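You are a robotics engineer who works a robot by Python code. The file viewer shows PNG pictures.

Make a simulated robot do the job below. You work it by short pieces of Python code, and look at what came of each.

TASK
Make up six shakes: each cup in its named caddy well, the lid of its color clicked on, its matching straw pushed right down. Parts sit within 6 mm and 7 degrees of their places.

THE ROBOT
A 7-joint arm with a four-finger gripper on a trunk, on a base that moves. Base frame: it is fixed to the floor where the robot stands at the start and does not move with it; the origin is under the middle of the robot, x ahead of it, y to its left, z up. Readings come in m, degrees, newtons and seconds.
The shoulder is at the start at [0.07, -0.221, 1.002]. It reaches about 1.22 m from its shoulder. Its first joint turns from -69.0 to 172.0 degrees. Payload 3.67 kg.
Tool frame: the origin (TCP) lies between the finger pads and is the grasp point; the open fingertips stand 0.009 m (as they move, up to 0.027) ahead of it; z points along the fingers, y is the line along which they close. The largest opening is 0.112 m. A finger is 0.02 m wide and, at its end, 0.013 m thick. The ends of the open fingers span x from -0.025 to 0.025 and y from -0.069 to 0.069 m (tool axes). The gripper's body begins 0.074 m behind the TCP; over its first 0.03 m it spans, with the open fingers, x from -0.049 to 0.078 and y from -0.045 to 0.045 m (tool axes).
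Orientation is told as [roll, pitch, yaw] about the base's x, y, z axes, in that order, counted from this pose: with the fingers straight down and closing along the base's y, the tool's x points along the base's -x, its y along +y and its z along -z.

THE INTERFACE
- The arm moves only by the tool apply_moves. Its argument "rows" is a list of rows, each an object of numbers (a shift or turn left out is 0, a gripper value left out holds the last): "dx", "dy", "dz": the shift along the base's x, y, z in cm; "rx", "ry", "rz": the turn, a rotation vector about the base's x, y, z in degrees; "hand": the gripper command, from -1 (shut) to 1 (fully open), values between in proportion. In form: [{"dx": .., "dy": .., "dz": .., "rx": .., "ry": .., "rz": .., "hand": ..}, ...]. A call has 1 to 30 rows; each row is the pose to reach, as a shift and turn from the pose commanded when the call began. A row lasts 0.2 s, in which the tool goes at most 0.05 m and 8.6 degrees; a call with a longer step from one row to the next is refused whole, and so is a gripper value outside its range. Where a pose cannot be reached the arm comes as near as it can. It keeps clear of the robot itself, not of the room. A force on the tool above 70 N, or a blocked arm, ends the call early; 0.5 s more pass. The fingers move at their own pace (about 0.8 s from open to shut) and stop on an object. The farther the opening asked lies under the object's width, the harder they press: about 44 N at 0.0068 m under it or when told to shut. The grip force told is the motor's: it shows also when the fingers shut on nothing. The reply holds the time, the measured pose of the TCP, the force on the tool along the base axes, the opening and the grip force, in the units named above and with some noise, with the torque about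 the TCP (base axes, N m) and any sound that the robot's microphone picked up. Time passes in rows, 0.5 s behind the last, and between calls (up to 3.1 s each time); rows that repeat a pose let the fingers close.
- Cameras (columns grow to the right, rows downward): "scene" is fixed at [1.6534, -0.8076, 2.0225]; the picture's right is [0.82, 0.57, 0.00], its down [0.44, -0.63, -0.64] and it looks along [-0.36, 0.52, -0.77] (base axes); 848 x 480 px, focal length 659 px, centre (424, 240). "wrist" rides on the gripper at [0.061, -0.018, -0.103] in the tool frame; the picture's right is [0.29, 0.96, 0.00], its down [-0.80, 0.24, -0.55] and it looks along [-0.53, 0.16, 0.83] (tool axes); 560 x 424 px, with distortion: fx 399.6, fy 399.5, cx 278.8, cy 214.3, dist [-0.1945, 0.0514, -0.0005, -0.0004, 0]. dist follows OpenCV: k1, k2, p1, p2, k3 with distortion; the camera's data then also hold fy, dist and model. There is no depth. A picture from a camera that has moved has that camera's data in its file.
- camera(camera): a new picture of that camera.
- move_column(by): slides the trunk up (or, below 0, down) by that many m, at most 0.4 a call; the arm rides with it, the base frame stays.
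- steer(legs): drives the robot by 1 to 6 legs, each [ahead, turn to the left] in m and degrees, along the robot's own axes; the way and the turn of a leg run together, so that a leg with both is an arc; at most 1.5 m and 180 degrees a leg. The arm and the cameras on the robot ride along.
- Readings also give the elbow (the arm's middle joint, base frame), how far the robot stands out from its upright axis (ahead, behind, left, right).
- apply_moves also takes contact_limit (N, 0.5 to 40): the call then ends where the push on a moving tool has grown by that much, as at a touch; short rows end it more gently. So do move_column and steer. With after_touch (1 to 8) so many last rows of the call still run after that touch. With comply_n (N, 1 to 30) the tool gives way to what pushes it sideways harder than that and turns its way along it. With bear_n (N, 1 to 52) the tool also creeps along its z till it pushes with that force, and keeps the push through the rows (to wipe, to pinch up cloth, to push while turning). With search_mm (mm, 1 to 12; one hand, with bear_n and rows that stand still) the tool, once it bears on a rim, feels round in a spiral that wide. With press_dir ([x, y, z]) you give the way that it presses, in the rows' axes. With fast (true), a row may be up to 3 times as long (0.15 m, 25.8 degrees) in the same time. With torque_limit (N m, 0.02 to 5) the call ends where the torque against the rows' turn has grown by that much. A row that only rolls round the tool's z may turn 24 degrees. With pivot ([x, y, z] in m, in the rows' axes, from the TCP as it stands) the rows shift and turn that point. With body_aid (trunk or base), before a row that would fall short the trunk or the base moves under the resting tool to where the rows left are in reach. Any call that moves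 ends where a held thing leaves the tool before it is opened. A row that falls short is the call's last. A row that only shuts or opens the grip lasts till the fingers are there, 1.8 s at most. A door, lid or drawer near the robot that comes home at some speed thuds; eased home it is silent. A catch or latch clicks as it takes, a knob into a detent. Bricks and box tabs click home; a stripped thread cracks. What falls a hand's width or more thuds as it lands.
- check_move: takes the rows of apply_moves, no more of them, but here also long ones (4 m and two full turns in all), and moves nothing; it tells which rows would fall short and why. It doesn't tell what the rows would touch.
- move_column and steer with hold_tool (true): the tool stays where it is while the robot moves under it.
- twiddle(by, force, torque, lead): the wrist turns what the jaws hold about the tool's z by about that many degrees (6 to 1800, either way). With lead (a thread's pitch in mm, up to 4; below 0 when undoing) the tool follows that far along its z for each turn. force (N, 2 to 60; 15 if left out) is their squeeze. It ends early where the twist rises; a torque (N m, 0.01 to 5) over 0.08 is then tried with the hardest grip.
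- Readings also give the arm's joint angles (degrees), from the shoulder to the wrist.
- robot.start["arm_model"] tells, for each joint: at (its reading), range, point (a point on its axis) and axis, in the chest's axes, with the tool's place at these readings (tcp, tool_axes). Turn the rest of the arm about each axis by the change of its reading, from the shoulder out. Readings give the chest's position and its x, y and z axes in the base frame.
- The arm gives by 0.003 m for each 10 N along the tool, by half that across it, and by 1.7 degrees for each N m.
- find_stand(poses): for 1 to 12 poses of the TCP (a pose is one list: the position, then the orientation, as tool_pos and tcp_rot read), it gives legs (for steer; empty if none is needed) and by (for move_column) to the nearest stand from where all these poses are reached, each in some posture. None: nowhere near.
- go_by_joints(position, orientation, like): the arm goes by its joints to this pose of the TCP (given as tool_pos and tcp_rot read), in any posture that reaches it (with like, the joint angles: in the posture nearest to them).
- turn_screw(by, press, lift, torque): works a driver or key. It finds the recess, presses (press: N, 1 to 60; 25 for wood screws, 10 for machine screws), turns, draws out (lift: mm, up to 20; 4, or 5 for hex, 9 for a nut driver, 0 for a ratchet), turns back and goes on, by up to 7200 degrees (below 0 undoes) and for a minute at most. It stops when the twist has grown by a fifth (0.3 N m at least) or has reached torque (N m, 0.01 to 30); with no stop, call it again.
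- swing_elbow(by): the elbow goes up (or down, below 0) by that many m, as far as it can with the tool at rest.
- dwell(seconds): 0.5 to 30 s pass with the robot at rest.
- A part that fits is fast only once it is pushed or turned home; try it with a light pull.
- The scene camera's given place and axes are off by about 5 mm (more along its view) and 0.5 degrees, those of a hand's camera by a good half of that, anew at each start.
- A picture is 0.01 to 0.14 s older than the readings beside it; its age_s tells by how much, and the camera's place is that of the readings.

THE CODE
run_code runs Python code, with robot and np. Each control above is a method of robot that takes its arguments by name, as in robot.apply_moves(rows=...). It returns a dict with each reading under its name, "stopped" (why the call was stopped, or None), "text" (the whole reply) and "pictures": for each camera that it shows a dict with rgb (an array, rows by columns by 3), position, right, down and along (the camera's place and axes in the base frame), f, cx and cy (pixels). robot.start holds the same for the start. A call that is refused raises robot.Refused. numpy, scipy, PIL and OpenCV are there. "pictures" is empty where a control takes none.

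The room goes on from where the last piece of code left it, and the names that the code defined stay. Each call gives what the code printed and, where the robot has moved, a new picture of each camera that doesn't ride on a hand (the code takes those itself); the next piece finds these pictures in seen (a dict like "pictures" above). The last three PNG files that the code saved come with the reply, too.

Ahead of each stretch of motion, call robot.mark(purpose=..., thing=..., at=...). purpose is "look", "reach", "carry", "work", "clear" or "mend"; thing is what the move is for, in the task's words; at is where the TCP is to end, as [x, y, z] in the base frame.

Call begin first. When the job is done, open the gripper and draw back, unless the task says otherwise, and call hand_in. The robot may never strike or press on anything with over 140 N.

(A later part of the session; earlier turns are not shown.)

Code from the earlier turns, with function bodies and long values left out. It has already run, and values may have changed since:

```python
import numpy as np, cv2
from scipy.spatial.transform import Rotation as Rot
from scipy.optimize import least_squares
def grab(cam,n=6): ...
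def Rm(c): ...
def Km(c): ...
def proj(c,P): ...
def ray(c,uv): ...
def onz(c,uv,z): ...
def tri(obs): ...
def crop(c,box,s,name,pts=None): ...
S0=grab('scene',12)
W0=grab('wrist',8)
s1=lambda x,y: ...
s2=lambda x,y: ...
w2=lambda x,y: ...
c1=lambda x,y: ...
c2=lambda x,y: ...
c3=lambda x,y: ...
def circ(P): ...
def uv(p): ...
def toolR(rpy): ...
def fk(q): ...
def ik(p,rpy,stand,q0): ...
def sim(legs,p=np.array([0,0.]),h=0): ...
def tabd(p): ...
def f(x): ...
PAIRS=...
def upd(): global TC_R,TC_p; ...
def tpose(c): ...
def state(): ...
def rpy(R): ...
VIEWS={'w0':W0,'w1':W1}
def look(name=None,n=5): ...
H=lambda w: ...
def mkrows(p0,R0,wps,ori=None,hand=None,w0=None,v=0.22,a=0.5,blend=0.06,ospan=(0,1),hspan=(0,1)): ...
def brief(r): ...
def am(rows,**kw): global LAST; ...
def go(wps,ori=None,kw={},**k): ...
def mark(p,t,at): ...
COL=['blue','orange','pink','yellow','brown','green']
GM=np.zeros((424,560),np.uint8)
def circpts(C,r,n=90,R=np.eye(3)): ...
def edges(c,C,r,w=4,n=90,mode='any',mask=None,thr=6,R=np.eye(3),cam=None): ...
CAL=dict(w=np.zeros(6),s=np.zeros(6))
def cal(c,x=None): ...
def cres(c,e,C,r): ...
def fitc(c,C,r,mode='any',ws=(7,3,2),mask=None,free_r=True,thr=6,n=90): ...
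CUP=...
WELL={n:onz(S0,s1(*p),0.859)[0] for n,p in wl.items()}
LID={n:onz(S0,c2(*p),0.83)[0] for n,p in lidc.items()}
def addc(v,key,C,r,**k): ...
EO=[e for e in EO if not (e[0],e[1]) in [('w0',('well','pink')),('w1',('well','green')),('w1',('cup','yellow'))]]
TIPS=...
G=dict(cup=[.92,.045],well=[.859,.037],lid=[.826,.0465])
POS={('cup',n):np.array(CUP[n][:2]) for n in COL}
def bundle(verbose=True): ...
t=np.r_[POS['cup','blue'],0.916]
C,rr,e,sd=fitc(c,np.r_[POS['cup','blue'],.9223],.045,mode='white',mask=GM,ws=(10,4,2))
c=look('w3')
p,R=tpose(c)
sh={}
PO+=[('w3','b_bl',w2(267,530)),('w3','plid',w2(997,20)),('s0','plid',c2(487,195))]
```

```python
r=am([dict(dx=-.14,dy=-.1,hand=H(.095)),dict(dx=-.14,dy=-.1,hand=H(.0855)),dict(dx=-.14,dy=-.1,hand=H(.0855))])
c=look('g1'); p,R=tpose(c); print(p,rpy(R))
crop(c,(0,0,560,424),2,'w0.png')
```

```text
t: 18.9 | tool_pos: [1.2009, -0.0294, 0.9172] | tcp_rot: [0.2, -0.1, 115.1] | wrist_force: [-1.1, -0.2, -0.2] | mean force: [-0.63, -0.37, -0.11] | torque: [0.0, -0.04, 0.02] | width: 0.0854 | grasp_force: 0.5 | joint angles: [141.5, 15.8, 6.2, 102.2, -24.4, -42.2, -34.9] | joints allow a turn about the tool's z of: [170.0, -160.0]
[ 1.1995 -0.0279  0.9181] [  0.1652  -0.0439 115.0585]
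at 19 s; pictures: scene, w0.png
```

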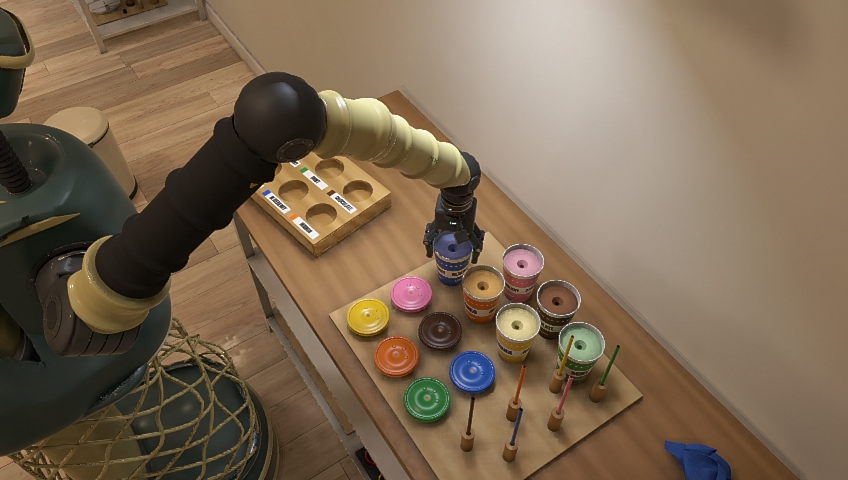

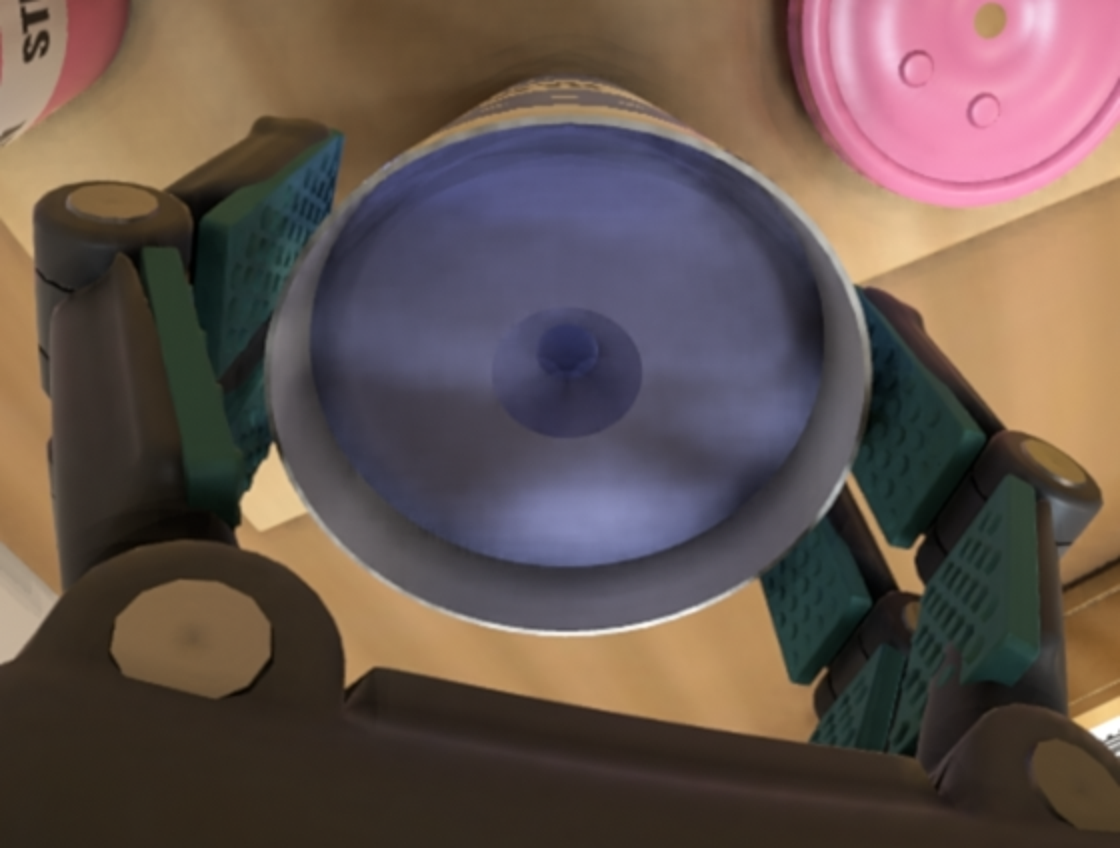

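```python
r=am([dict(hand=H(.081))])
c=look('g1'); p,R=tpose(c); print(p,rpy(R))
crop(c,(0,0,560,424),2,'w0.png')
```

```text
t: 19.5 | tool_pos: [1.2007, -0.029, 0.9172] | tcp_rot: [0.2, -0.1, 115.1] | wrist_force: [-0.8, -0.3, 1.8] | mean force: [-1.34, -0.09, 1.04] | torque: [-0.03, 0.0, -0.04] | width: 0.0854 | grasp_force: 25.2 | joint angles: [141.5, 15.8, 6.3, 102.2, -24.3, -42.2, -34.9] | joints allow a turn about the tool's z of: [170.0, -160.0]
[ 1.1995 -0.0277  0.9179] [  0.1965  -0.0807 115.0742]
at 20 s; pictures: scene, w0.png
```

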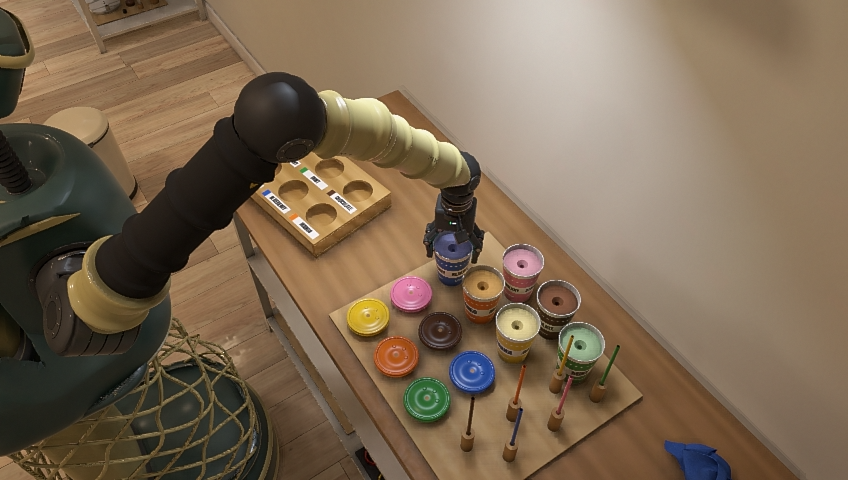

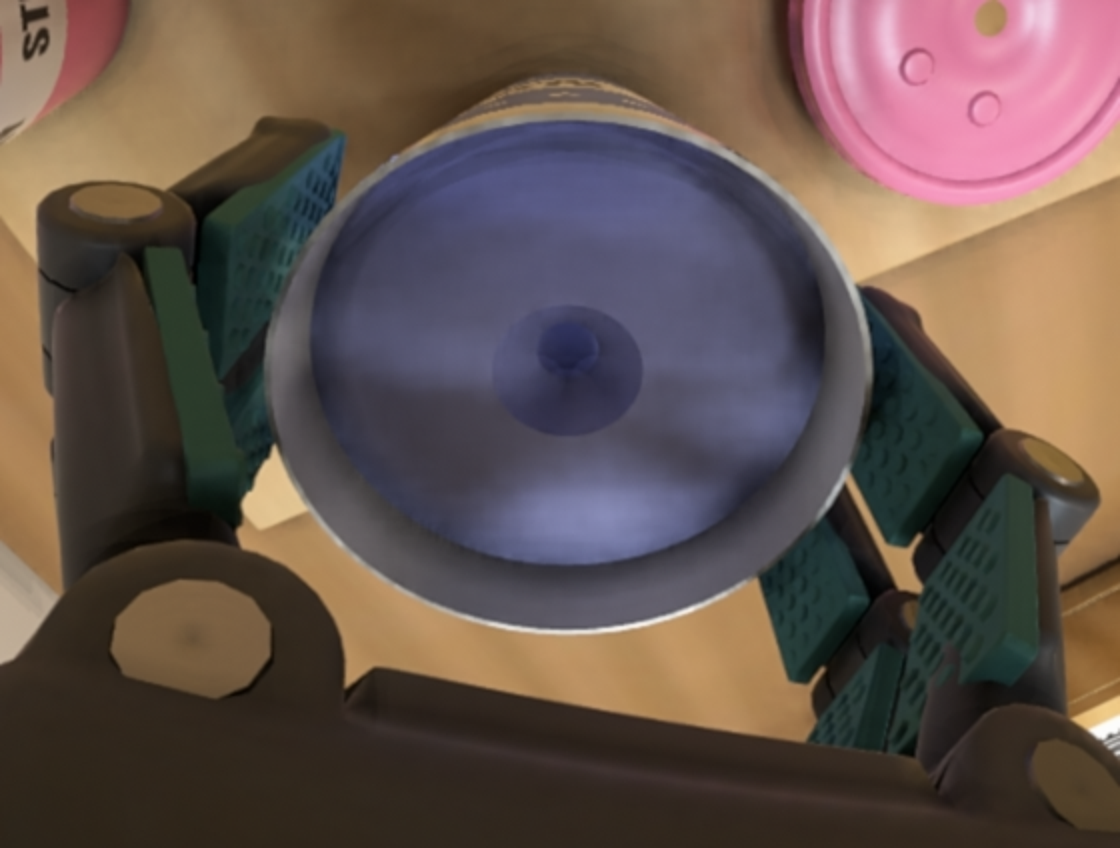

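```python
def inhand(c,z0=-0.005,r0=.0449):
    p,R=tpose(c); C=p+R@np.array([0,0,z0])
    C,rr,e,sd=fitc(c,C,r0,mode='any',ws=(6,3,2),thr=3,free_r=False)
    k=cal(c); s=least_squares(lambda x:cres(k,e,x,r0),C,loss='cauchy',f_scale=.4,x_scale=.001)
    return R.T@(s.x-p),s.x,e
print(inhand(c)[:2])
w=POS['well','blue']; p,R=state()
mark('carry','blueberry cup',np.r_[w,0.917])
r=go([[p[0],p[1],1.02],[w[0],w[1],1.02],[w[0],w[1],0.985]],[0,0,123.5],v=0.2,a=0.35,blend=[0.07,0.03])
c=look('g2'); p,R=tpose(c); print(p,rpy(R)); o,C,e=inhand(c); print(o,C)
crop(c,(0,0,560,424),2,'w0.png',np.vstack([e]+[proj(cal(c),circpts(np.r_[POS['well',n],G['well'][0]],.0371)) for n in COL]))
```

```text
(array([-0.0015,  0.0004, -0.0052]), array([ 1.1985, -0.0265,  0.9231]))
t: 23.4 | tool_pos: [0.7544, -0.0672, 0.9849] | tcp_rot: [-0.2, 0.4, 123.3] | wrist_force: [0.3, 0.2, -4.0] | torque: [-0.02, 0.01, 0.0] | width: 0.0848 | grasp_force: 25.1 | joint angles: [157.1, -9.8, 35.0, 117.7, -9.4, -38.7, -13.4] | joints allow a turn about the tool's z of: [30.0, -210.0]
[ 0.7535 -0.0667  0.9853] [ -0.3173   0.443  123.3463]
[-0.0017  0.0009 -0.0049] [ 0.7519 -0.0657  0.9901]
at 23 s; pictures: scene, w0.png
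```

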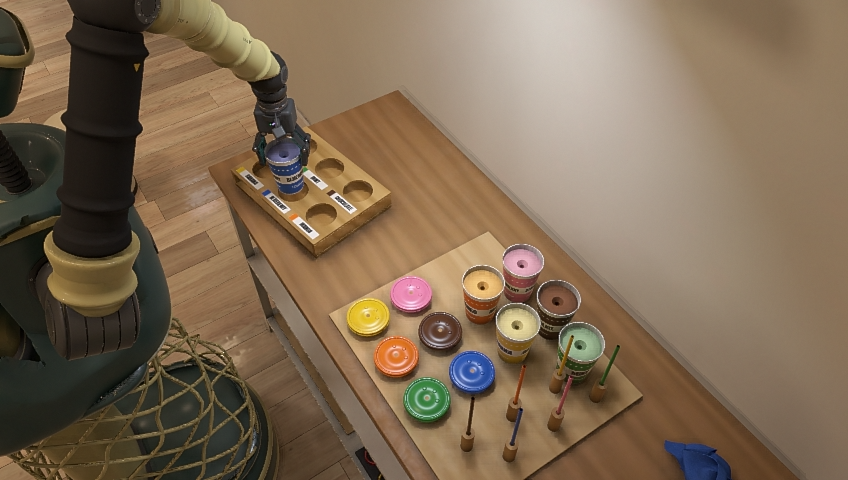

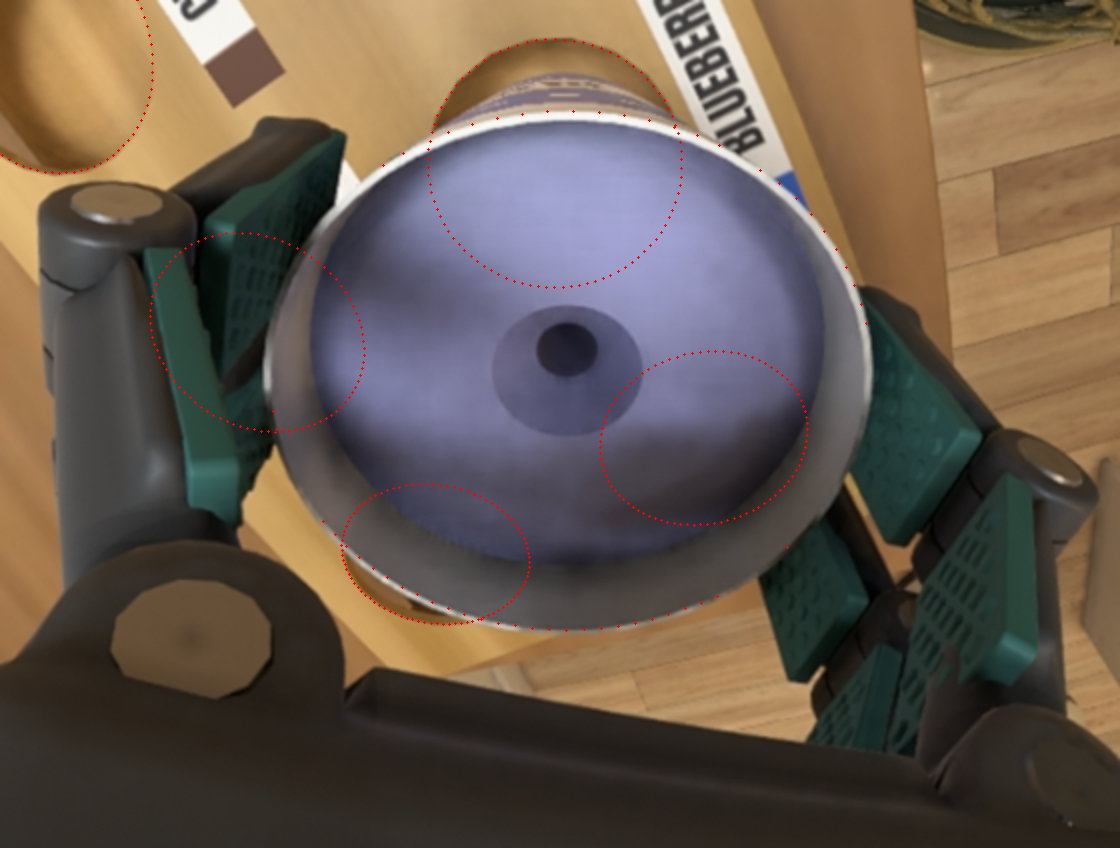

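```python
Rt=toolR([0,0,123.5]); t=np.r_[w,0]-Rt@o
r=go([[t[0],t[1],0.968],[t[0],t[1],0.905]],Rt,v=0.05,a=0.3,blend=0.008,ospan=(0,.3),kw=dict(contact_limit=6))
c=look('g3'); p,R=tpose(c); print(p,rpy(R)); o2,C,e=inhand(c); print(o2,C)
crop(c,(0,0,560,424),2,'w0.png',np.vstack([e]+[proj(cal(c),circpts(np.r_[POS['well',n],G['well'][0]],.0371)) for n in COL]))
```

```text
t: 26.7 | tool_pos: [0.759, -0.0646, 0.9228] | tcp_rot: [0.3, -0.1, 123.2] | wrist_force: [-0.5, -0.4, -2.6] | torque: [0.04, 0.0, 0.01] | width: 0.0848 | grasp_force: 22.4 | joint angles: [152.0, -12.3, 32.9, 118.7, -10.3, -31.7, -13.4] | joints allow a turn about the tool's z of: [10.0, -210.0] | stopped in row 8: the force on the tool changed by as much as was asked; the commanded pose now lies on the row's line, as far along as the tool got
[ 0.7593 -0.0636  0.9225] [  0.232   -0.1566 123.2641]
[-0.003   0.001  -0.0046] [ 0.7568 -0.0616  0.9271]
at 27 s; pictures: scene, w0.png
```

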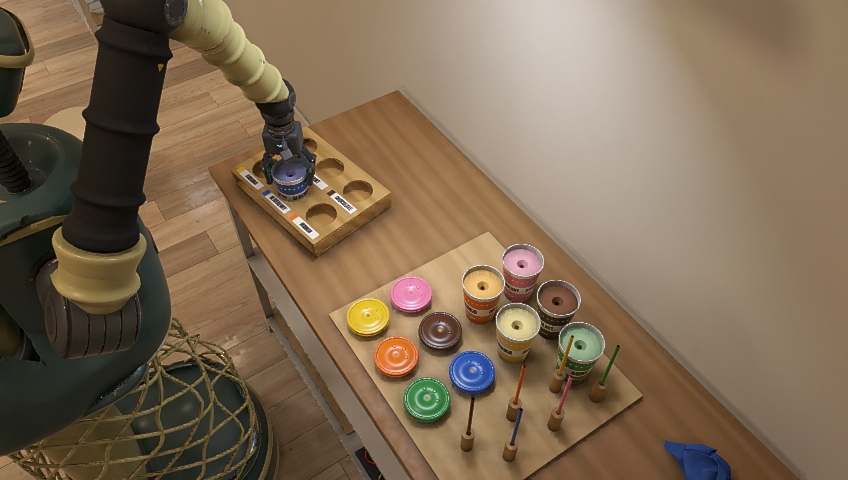

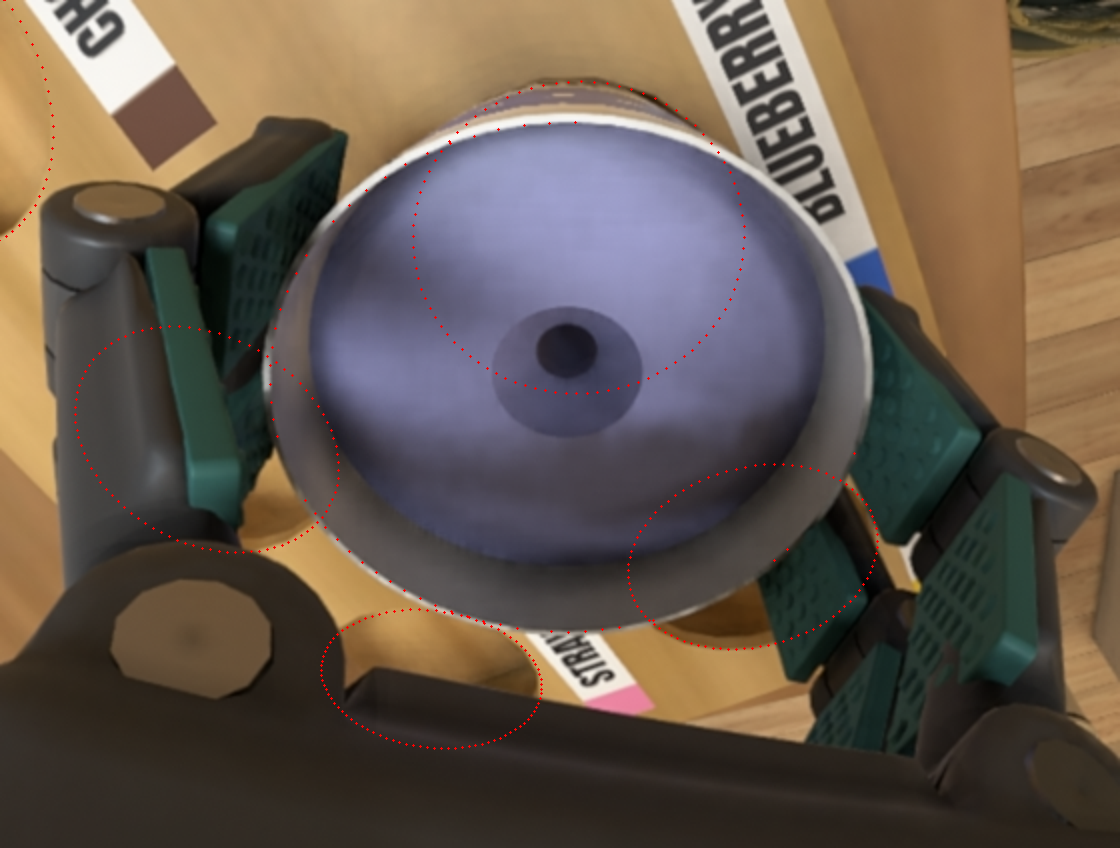

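```python
CMD=list(state())
def rowpose(row):
    return CMD[0]+np.array([row.get(k,0) for k in ('dx','dy','dz')])/100, Rot.from_rotvec([row.get(k,0) for k in ('rx','ry','rz')],degrees=True).as_matrix()@CMD[1]
LOG=[]
def am(rows,**kw):
    global LAST
    r=robot.apply_moves(rows=rows,**kw); brief(r); LAST=r
    c=robot.camera(camera='wrist')['pictures']['wrist']; c.pop('rgb')
    PAIRS.append((np.array(r['tool_pos']),toolR(r['tcp_rot']),c))
    p,R=tpose(c); CMD[:]=rowpose(rows[-1])
    if r['stopped'] or 'bear_n' in kw: CMD[0][2]=p[2]
    e=np.r_[(p-CMD[0])*1000,Rot.from_matrix(R@CMD[1].T).as_rotvec(degrees=True)]; LOG.append((p,e))
    print('   at',p,rpy(R).round(2),'err',e.round(2),'stopped:',r['stopped'])
    return r
def sync(g=1.0):
    p,R=state(); CMD[0]=CMD[0]+g*(p-CMD[0]); CMD[1]=Rot.from_rotvec(g*Rot.from_matrix(R@CMD[1].T).as_rotvec()).as_matrix()@CMD[1]
def go(wps,ori=None,kw={},pre=[],post=[],**k):
    rows=pre+mkrows(CMD[0],CMD[1],wps,ori,**k)
    rows+=[dict(rows[-1],**x) for x in post]
    assert len(rows)<=30,len(rows)
    ck=robot.check_move(rows=rows)['text']
    assert ck.startswith('every row is in reach'),ck
    return am(rows,**kw)
def brief(r):
    drop=('elbow','trunk','robot x','stands out','chest','joints allow','tool_pos','tcp_rot')
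    print(' | '.join(l for l in r['text'].split('\n') if not l.startswith(drop)))
mark('clear','blueberry cup',[CMD[0][0],CMD[0][1],1.0])
am([dict(hand=H(.106))])
c=look('p_blue'); C,rr,e,sd=fitc(c,np.r_[w,.927],.0449,mode='any',mask=None,ws=(6,3,2),thr=3); print(C,rr,sd); crop(c,(0,0,560,424),2,'a.png',e)
t=POS['cup','orange']; p=CMD[0]
mark('reach','mango cup',np.r_[t,.917])
go([[p[0],p[1],1.02],[t[0],t[1],1.02],[t[0],t[1],0.975]],[0,0,110],v=0.24,a=0.5,blend=[0.05,0.04],ospan=(.15,.9))
c=look('w4'); C,rr,e,sd=fitc(c,np.r_[t,G['cup'][0]],.0449,mode='white',mask=None,ws=(6,3,2)); print(C,rr,sd,t); crop(c,(0,0,560,424),2,'b.png',e)
```

```text
t: 27.2 | wrist_force: [-0.4, -0.1, -0.7] | mean force: [0.11, -0.18, -0.59] | torque: [0.01, 0.03, -0.01] | width: 0.1062 | grasp_force: 0.0 | joint angles: [151.9, -12.3, 32.9, 118.7, -10.3, -31.7, -13.4]
   at [ 0.7596 -0.0634  0.9224] [  0.24  -0.16 123.26] err [ 0.29  0.21 -0.09  0.    0.01 -0.  ] stopped: None
[ 0.7546 -0.0641  0.927 ] 0.04412922381280484 0.4594992362617632
t: 31.2 | wrist_force: [0.7, 0.9, -0.7] | torque: [-0.02, 0.0, 0.0] | width: 0.1062 | grasp_force: 0.1 | joint angles: [147.2, 22.7, 0.1, 98.8, -25.4, -49.1, -39.1]
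   at [ 1.3058 -0.0798  0.9751] [ -0.09  -0.09 110.3 ] err [ 1.1  -0.93  0.14  0.11 -0.05  0.3 ] stopped: None
[ 1.3059 -0.0769  0.9224] 0.044873340736021734 0.18477759875388494 [ 1.3047 -0.0789]
at 31 s; pictures: scene, a.png, b.png
```

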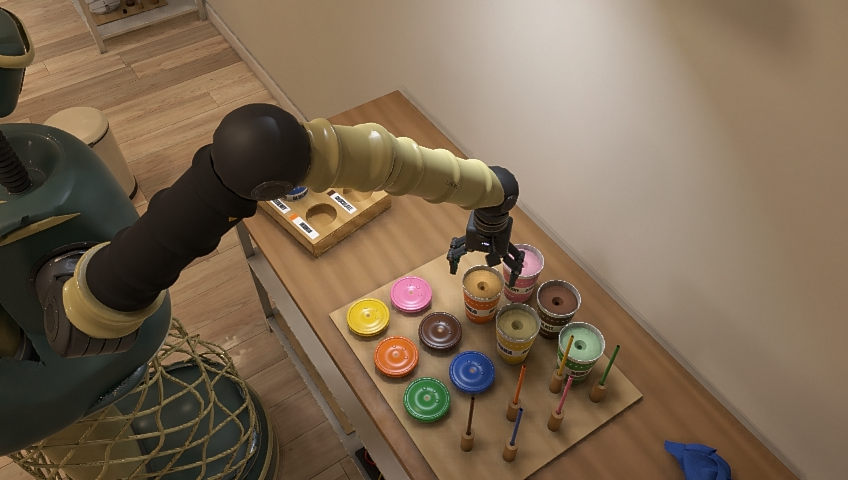

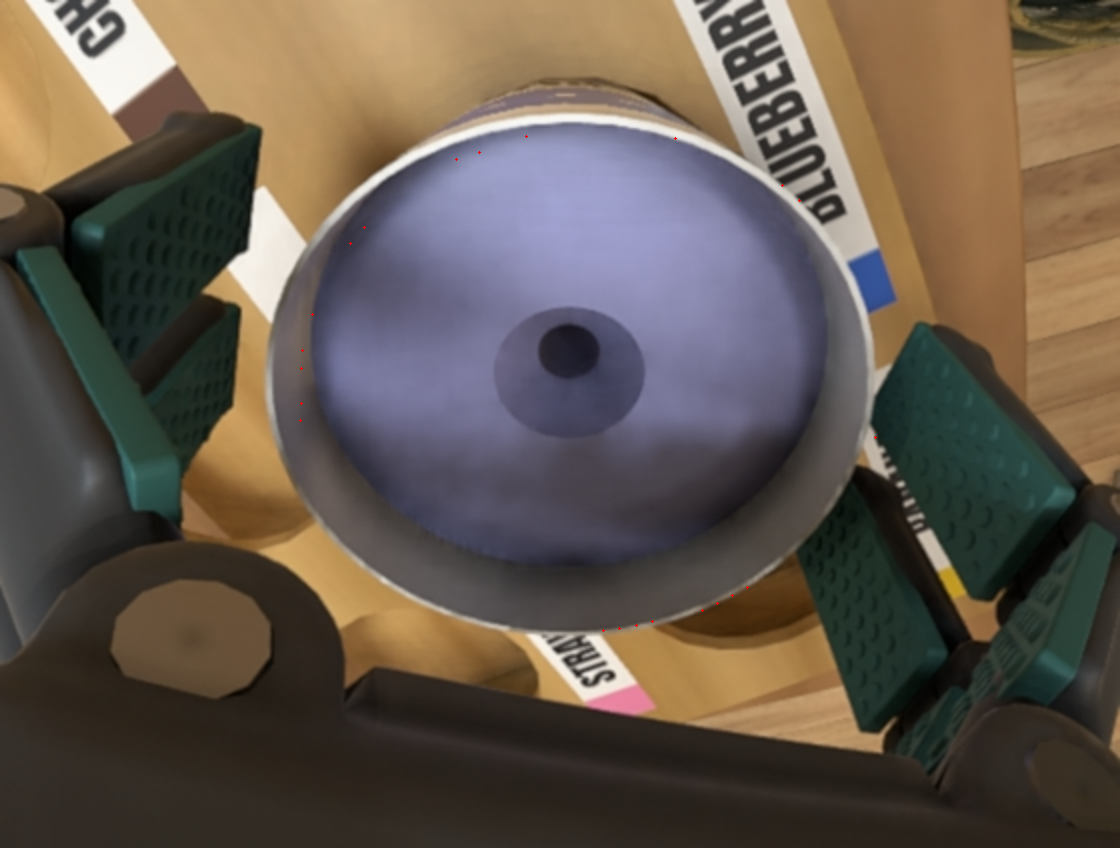

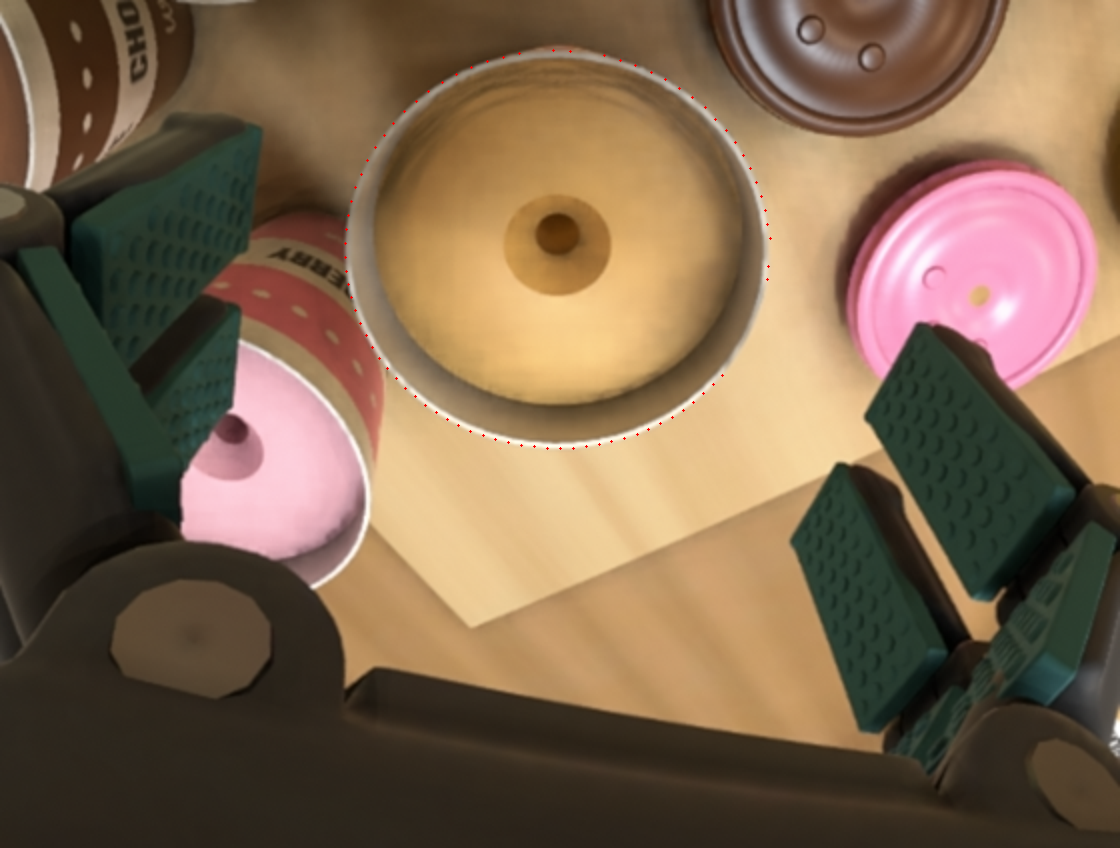

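```python
EO.append(('w4',('cup','orange'),e)); PO+=[('w4','b_bl',w2(471,628)),('w4','plid',w2(980,295))]
for v,n in (('w1','blue'),('w2','blue'),('w3','blue'),('w4','orange')):
    addc(v,('fun',n),np.r_[POS['cup',n],.911],.012,mode='up',ws=(6,3,2),thr=2); POS['fun',n]=POS['cup',n].copy()
G['fun']=[.911,.012]
bundle(False)
t=np.r_[C[:2],0.917]
go([t+[0,0,.03],t],[0,0,110],v=0.1,a=0.3,blend=0.02,post=[dict(hand=H(.081))]*3)
c=look('g_orange'); crop(c,(0,0,560,424),2,'a.png')
```

```text
w1 ('fun', 'blue') [ 1.1986 -0.0296  0.911 ] 0.0118 90 0.08
w2 ('fun', 'blue') [ 1.1998 -0.0295  0.911 ] 0.0119 89 0.11
w3 ('fun', 'blue') [ 1.1994 -0.0287  0.911 ] 0.012 86 0.11
w4 ('fun', 'orange') [ 1.3069 -0.0781  0.911 ] 0.0119 90 0.07
CAL {'w': array([-0.0018, -0.0013,  0.0003,  0.0017,  0.0011,  0.0039]), 's': array([ 0.0104,  0.008 , -0.0055, -0.0052,  0.0034,  0.0023])} sd [0.0003 0.0006 0.0014 0.0019 0.0015 0.0018 0.0042 0.005  0.0038 0.0034 0.0028 0.0023] tips [ 0.0565  0.0089 -0.0001] {'cup': array([0.9212, 0.0448]), 'fun': array([0.9079, 0.0121]), 'well': array([0.8557, 0.0371])}
{('cup', 'blue'): array([ 1.1989, -0.0283]), ('cup', 'brown'): array([ 1.4515, -0.0247]), ('cup', 'green'): array([ 1.5355, -0.0912]), ('cup', 'orange'): array([ 1.3054, -0.0783]), ('cup', 'pink'): array([1.3446, 0.019 ]), ('cup', 'yellow'): array([ 1.4124, -0.1215]), ('fun', 'blue'): array([ 1.1993, -0.0287]), ('fun', 'orange'): array([ 1.306 , -0.0789]), ('well', 'blue'): array([ 0.7553, -0.065 ]), ('well', 'brown'): array([0.8857, 0.0251]), ('well', 'green'): array([0.7776, 0.0467]), ('well', 'orange'): array([ 0.8637, -0.0859]), ('well', 'pink'): array([0.6693, 0.0681]), ('well', 'yellow'): array([ 0.6474, -0.0439])}
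t: 33.7 | wrist_force: [-1.4, -0.6, 0.4] | mean force: [-0.92, -0.55, 0.83] | torque: [0.0, -0.06, 0.0] | width: 0.0844 | grasp_force: 17.6 | joint angles: [142.4, 22.7, 0.0, 99.2, -26.0, -44.0, -38.6]
   at [ 1.3067 -0.0766  0.9166] [ -0.11  -0.07 110.23] err [ 0.79  0.26 -0.38  0.1  -0.08  0.23] stopped: None
at 34 s; pictures: scene, a.png
```

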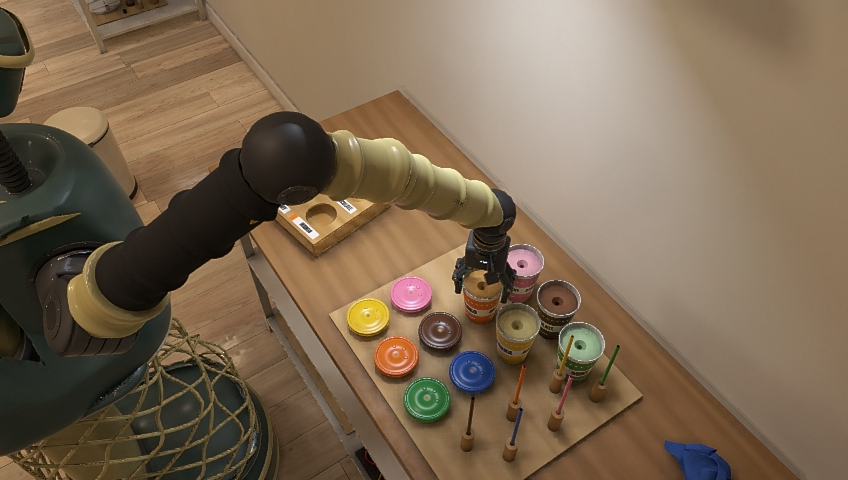

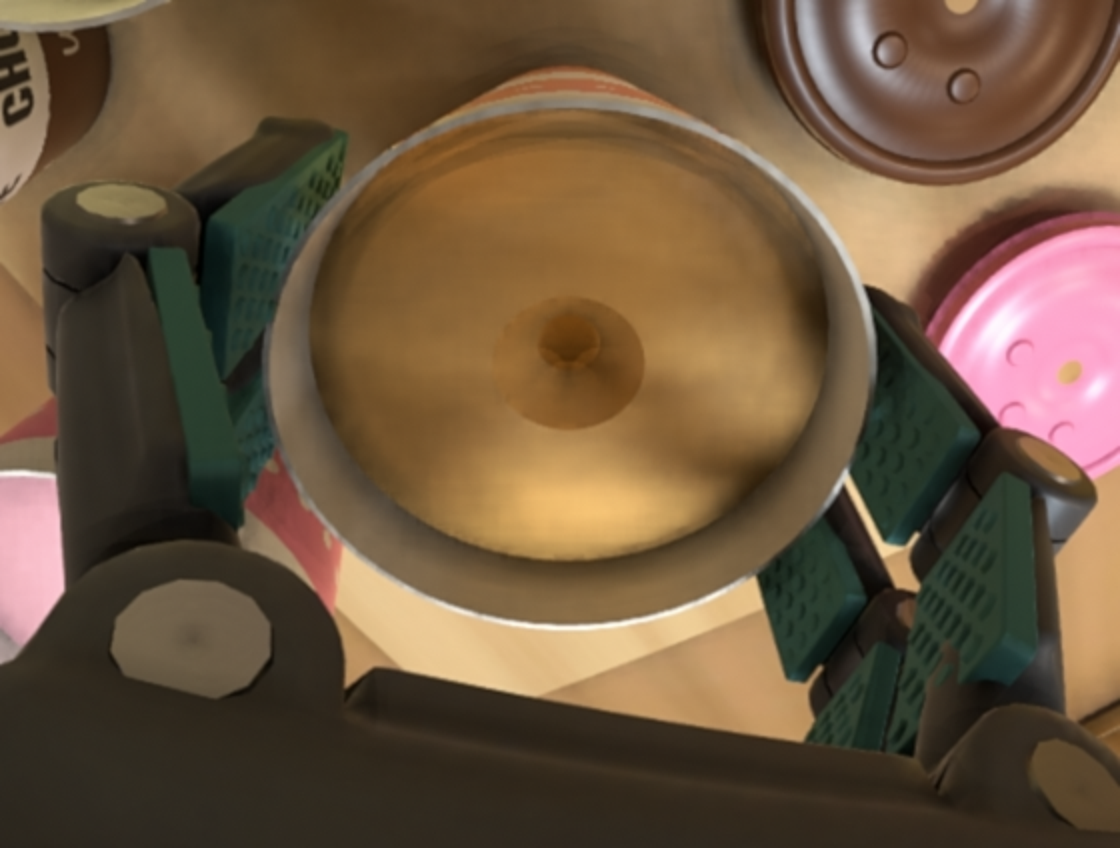

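```python
def funfit(c,C0):
    C,rr,e,sd=fitc(c,C0,.012,mode='up',ws=(8,3,2),thr=1.5,free_r=True); return C,rr,e,sd
def cup_in_hand(c,dz):
    p,R=tpose(c); C,rr,e,sd=funfit(c,p+[0,0,dz]); o=R.T@(C-p); print('cup in hand',o,round(rr,4),len(e),round(sd,2)); return o
def carry_cup(n,name,yaw,zt=1.02,via=None,lift=None,Rt=None,ospan=(.2,.85)):
    p,R=state(); dz=G['fun'][0]-p[2]; o=cup_in_hand(look(),dz); w=POS['well',n]
    Rt=toolR([0,0,yaw]) if Rt is None else Rt
    t=np.r_[w,G['fun'][0]+0.005]-Rt@o
    mark('carry',name+' cup',t); p=CMD[0]
    wps=(lift or [[p[0],p[1],zt]])+(via or [])+[[t[0],t[1],zt],[t[0],t[1],t[2]+0.058]]
    r=go(wps,Rt,v=0.2,a=0.35,blend=0.04,ospan=ospan)
    c=look('h_'+n); o=cup_in_hand(c,dz); crop(c,(0,0,560,424),2,'a.png',np.vstack([proj(cal(c),circpts(np.r_[POS['well',k],G['well'][0]],.0371)) for k in COL]))
    return t,Rt
def lower_cup(t,Rt):
    r=go([t-[0,0,0.006]],Rt,v=0.05,a=0.3,kw=dict(contact_limit=6)); return r
t,Rt=carry_cup('orange','mango',123.5)
if np.linalg.norm(LOG[-1][1][:2])<3.5:
    r=lower_cup(t,Rt); c=look(); crop(c,(0,0,560,424),2,'b.png'); print(t)
```

```text
cup in hand [ 0.0011 -0.0001  0.0087] 0.0121 78 0.16
t: 37.6 | wrist_force: [0.1, 1.1, -3.0] | torque: [0.05, 0.0, -0.01] | width: 0.0844 | grasp_force: 17.3 | joint angles: [156.5, -2.0, 26.6, 122.3, -14.7, -36.3, -19.9]
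   at [ 0.8627 -0.0858  0.9796] [ -0.25  -0.32 123.72] err [-0.31 -0.83  0.02  0.4  -0.03  0.22] stopped: None
cup in hand [ 0.0013 -0.      0.0087] 0.0121 86 0.15
t: 40.7 | wrist_force: [-0.4, 0.7, -3.7] | torque: [0.04, -0.02, 0.0] | width: 0.0842 | grasp_force: 16.5 | joint angles: [151.6, -4.8, 25.0, 123.2, -15.7, -29.7, -19.2] | stopped in row 8: the force on the tool changed by as much as was asked; the commanded pose now lies on the row's line, as far along as the tool got
   at [ 0.8635 -0.0855  0.9217] [ -0.2   -0.23 123.74] err [ 0.48 -0.53  0.    0.3  -0.04  0.24] stopped: stopped in row 8: the force on the tool changed by as much as was asked; the commanded pose now lies on the row's line, as far along as the tool got
[ 0.863  -0.085   0.9216]
at 41 s; pictures: scene, a.png, b.png
```

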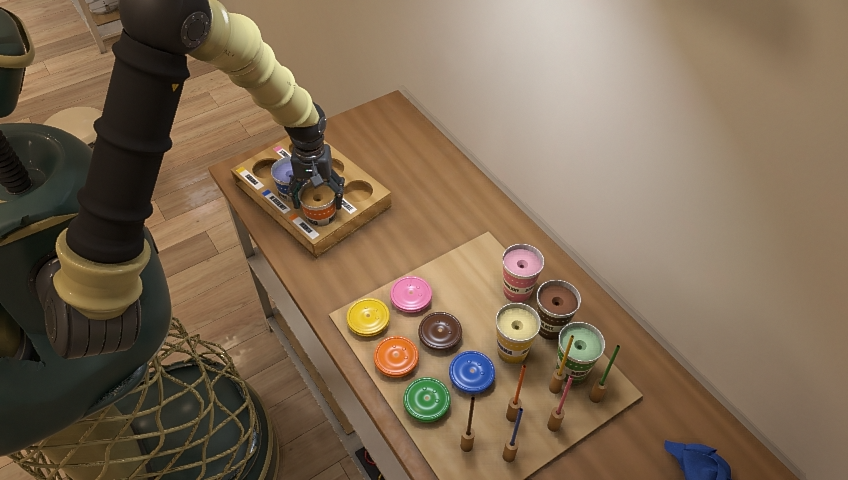

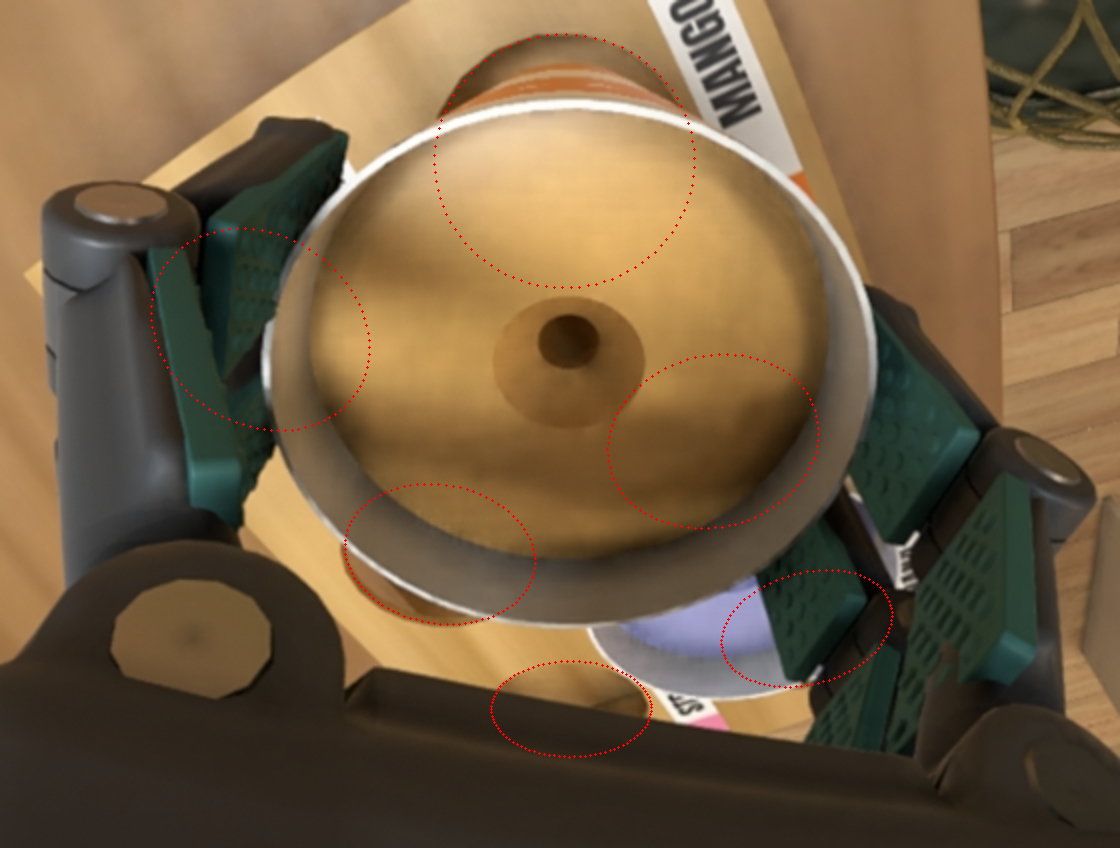

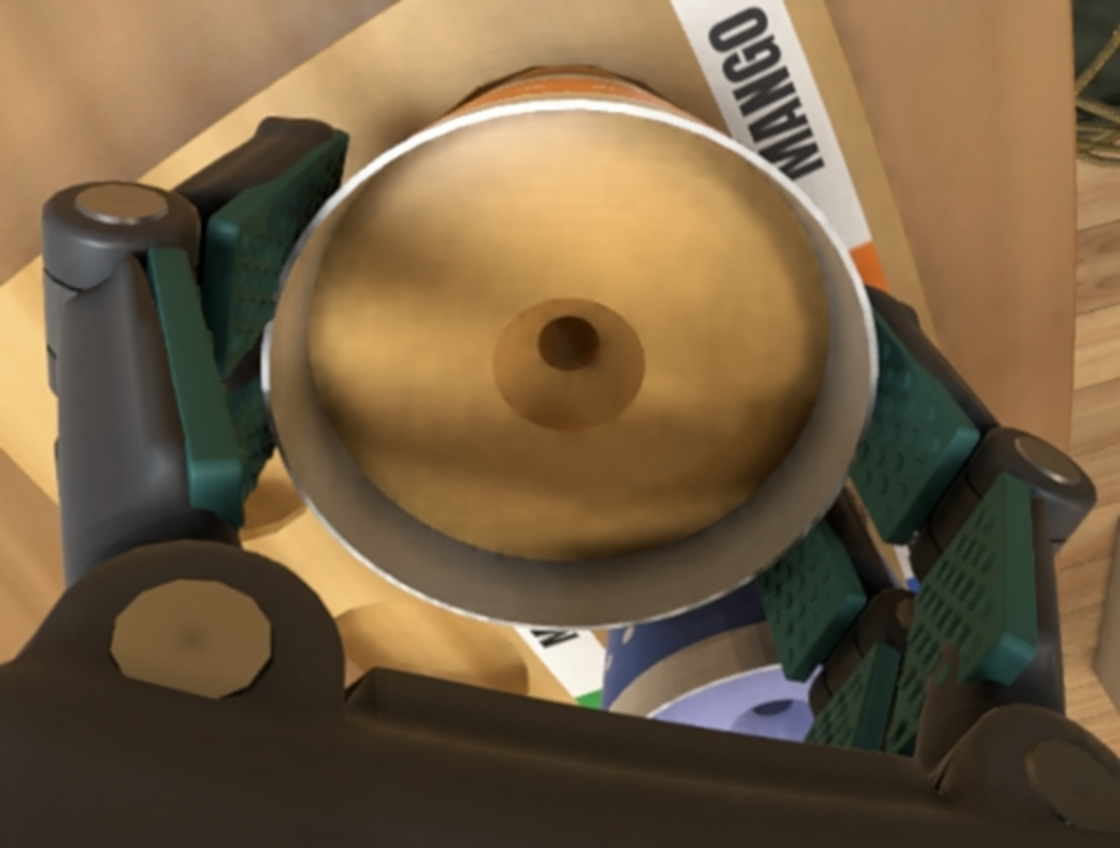

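```python
SET={}
def release_cup(n,name):
    mark('clear',name+' cup',[CMD[0][0],CMD[0][1],1.0])
    am([dict(hand=H(.104))])
    c=look('p_'+n); C,rr,e,sd=funfit(c,np.r_[POS['well',n],G['fun'][0]+.005]); print('set',n,C,rr,sd,'off well',(C[:2]-POS['well',n])*1000); SET[n]=C
def hover_cup(n,name,yaw,z=0.975,zt=1.02):
    t=POS['cup',n]; p=CMD[0]
    mark('reach',name+' cup',np.r_[t,.917])
    go([[p[0],p[1],zt],[t[0],t[1],zt],[t[0],t[1],z]],[0,0,yaw],v=0.24,a=0.5,blend=[0.05,0.04],ospan=(.15,.9))
    c=look('a_'+n); C,rr,e,sd=funfit(c,np.r_[t,G['fun'][0]]); print(C,rr,sd,t); crop(c,(0,0,560,424),2,'c.png',e)
    assert np.linalg.norm(C[:2]-t)<.005 and sd<.4
    return C
def grip_cup(C,yaw):
    t=np.r_[C[:2],0.917]
    r=go([t+[0,0,.03],t],[0,0,yaw],v=0.1,a=0.3,blend=0.02,post=[dict(hand=H(.0805))]*3)
    assert r['grasp_force']>12 and r['width']>.082
C,rr,e,sd=funfit(VIEWS['p_blue'],np.r_[POS['well','blue'],G['fun'][0]+.005]); SET['blue']=C; print(C,rr,sd)
release_cup('orange','mango')
C=hover_cup('pink','strawberry',120)
grip_cup(C,120)
t,Rt=carry_cup('pink','strawberry',123.5,zt=1.075)
```

```text
[ 0.7567 -0.0644  0.9129] 0.010075864507950054 0.4010357123090273
t: 41.3 | wrist_force: [0.5, -0.4, -0.1] | mean force: [0.03, -0.37, -1.42] | torque: [-0.01, 0.02, 0.02] | width: 0.1033 | grasp_force: 0.0 | joint angles: [151.7, -4.7, 25.0, 123.1, -15.7, -29.8, -19.2]
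   at [ 0.8641 -0.0844  0.9223] [ -0.18  -0.27 123.68] err [1.15 0.55 0.65 0.32 0.   0.18] stopped: None
set orange [ 0.8645 -0.0854  0.9129] 0.012132077765286364 0.1057412663191456 off well [0.8402 0.4658]
t: 45.5 | wrist_force: [-0.5, -0.6, 0.0] | torque: [0.02, -0.02, 0.0] | width: 0.1033 | grasp_force: 0.1 | joint angles: [136.6, 22.6, 7.3, 81.4, -25.4, -57.3, -49.7]
   at [1.3427 0.0172 0.9755] [ -0.09  -0.24 120.21] err [-1.94 -1.75  0.5   0.25  0.05  0.21] stopped: None
[1.3453 0.019  0.9079] 0.011996461048533353 0.10619811142871095 [1.3446 0.019 ]
t: 48.1 | wrist_force: [1.3, -0.6, 2.3] | mean force: [0.34, -0.57, 0.96] | torque: [0.04, 0.0, 0.03] | width: 0.0856 | grasp_force: 26.0 | joint angles: [132.8, 23.3, 7.7, 82.0, -26.8, -53.2, -48.9]
   at [1.3454 0.0189 0.9198] [ -0.    -0.28 120.12] err [ 0.09 -0.07  2.76  0.24  0.14  0.12] stopped: None
cup in hand [-0.0011 -0.      0.0119] 0.0121 87 0.13
t: 54.5 | wrist_force: [0.0, 0.2, -3.3] | torque: [0.01, -0.03, -0.03] | width: 0.0856 | grasp_force: 25.6 | joint angles: [143.2, -13.3, 42.2, 95.6, -20.4, -49.9, -2.3]
   at [0.6694 0.0674 0.9841] [ -0.22  -0.18 123.8 ] err [-0.52  0.21  1.33  0.27 -0.08  0.3 ] stopped: None
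cup in hand [-0.0011 -0.      0.0119] 0.0121 81 0.17
at 55 s; pictures: scene, c.png, a.png
```

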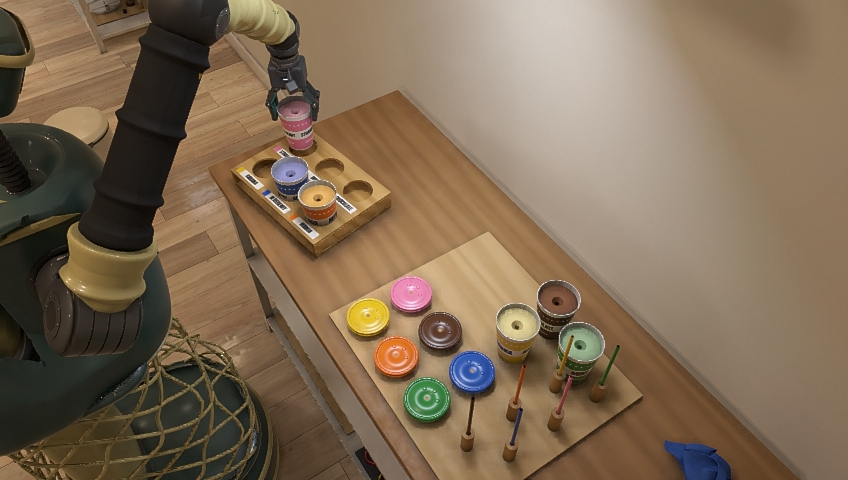

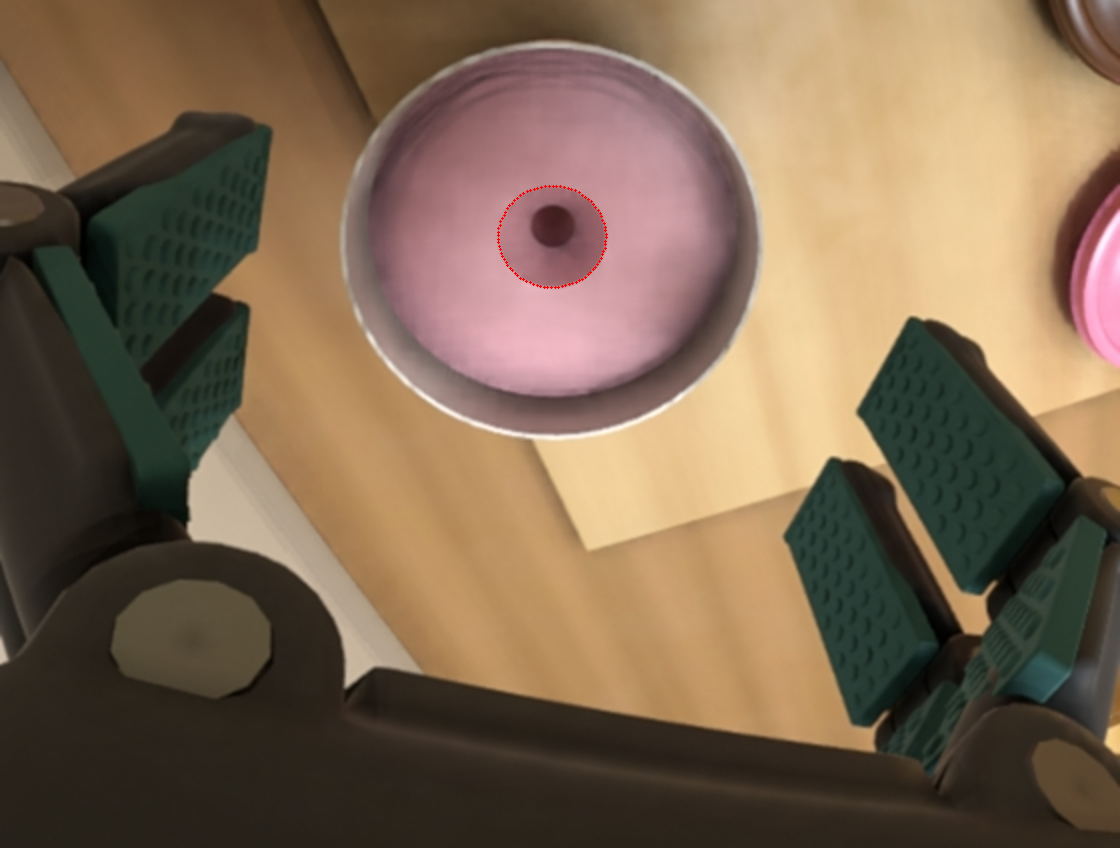

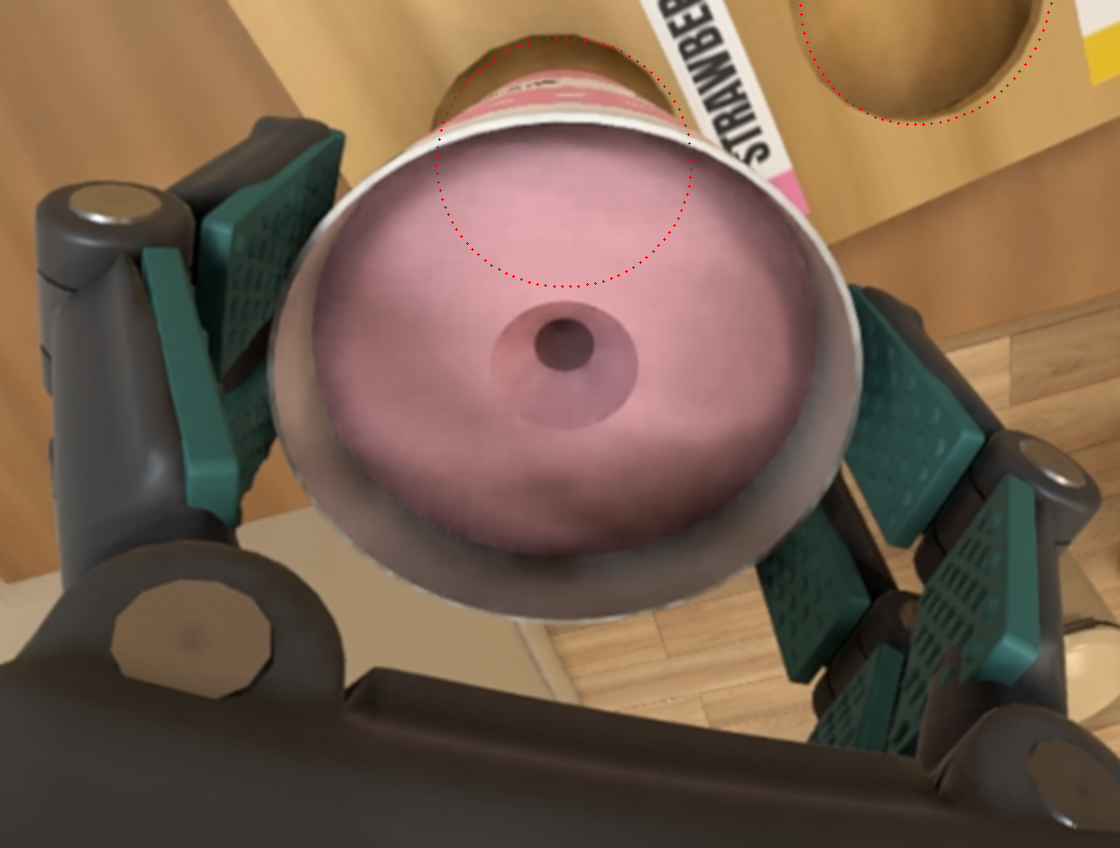

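```python
def well_arc(c,n):
    m=np.zeros((424,560),np.uint8); m[50:]=1; 
    p,R=tpose(c)
    cv2.fillPoly(m,[proj(cal(c),circpts(p+R@np.array([0,0,0.045]),.041)).round().astype(np.int32)],1)
    C,rr,e,sd=fitc(c,np.r_[POS['well',n],G['well'][0]],G['well'][1],mode='up',ws=(5,2),mask=m,free_r=False,thr=3,n=180)
    print('well arc',(C[:2]-POS['well',n])*1000,len(e),sd); return C,e
c=VIEWS['h_pink']; Cw,e=well_arc(c,'pink')
print(fitc(c,np.r_[POS['well','yellow'],G['well'][0]],G['well'][1],mode='up',ws=(5,2),free_r=False,thr=3)[0][:2]-POS['well','yellow'])
d=Cw[:2]-POS['well','pink']; assert np.linalg.norm(d)<.004
t[:2]+=d; POS['well','pink']=Cw[:2]
lower_cup(t,Rt); print(t)
assert abs(state()[0][2]-t[2])<.003
release_cup('pink','strawberry')
C=hover_cup('brown','chocolate',105)
```

```text
well arc [2.6112 1.363 ] 53 0.2731497949538959
[0.0024 0.0016]
t: 57.6 | wrist_force: [-1.7, -1.0, -1.8] | torque: [-0.04, 0.1, 0.01] | width: 0.0856 | grasp_force: 25.1 | joint angles: [138.4, -13.7, 41.7, 96.5, -25.3, -46.0, 1.1] | stopped in row 8: the force on the tool changed by as much as was asked; the commanded pose now lies on the row's line, as far along as the tool got
   at [0.6713 0.0681 0.9293] [ -0.06  -0.26 123.9 ] err [-1.23 -0.38  0.    0.25  0.09  0.4 ] stopped: stopped in row 8: the force on the tool changed by as much as was asked; the commanded pose now lies on the row's line, as far along as the tool got
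[0.6725 0.0685 0.9248]
Traceback (most recent call last):
  File "code22", line 13, in <module>
    assert abs(state()[0][2]-t[2])<.003
           ^^^^^^^^^^^^^^^^^^^^^^^^^^^^
AssertionError
at 58 s; pictures: scene
```

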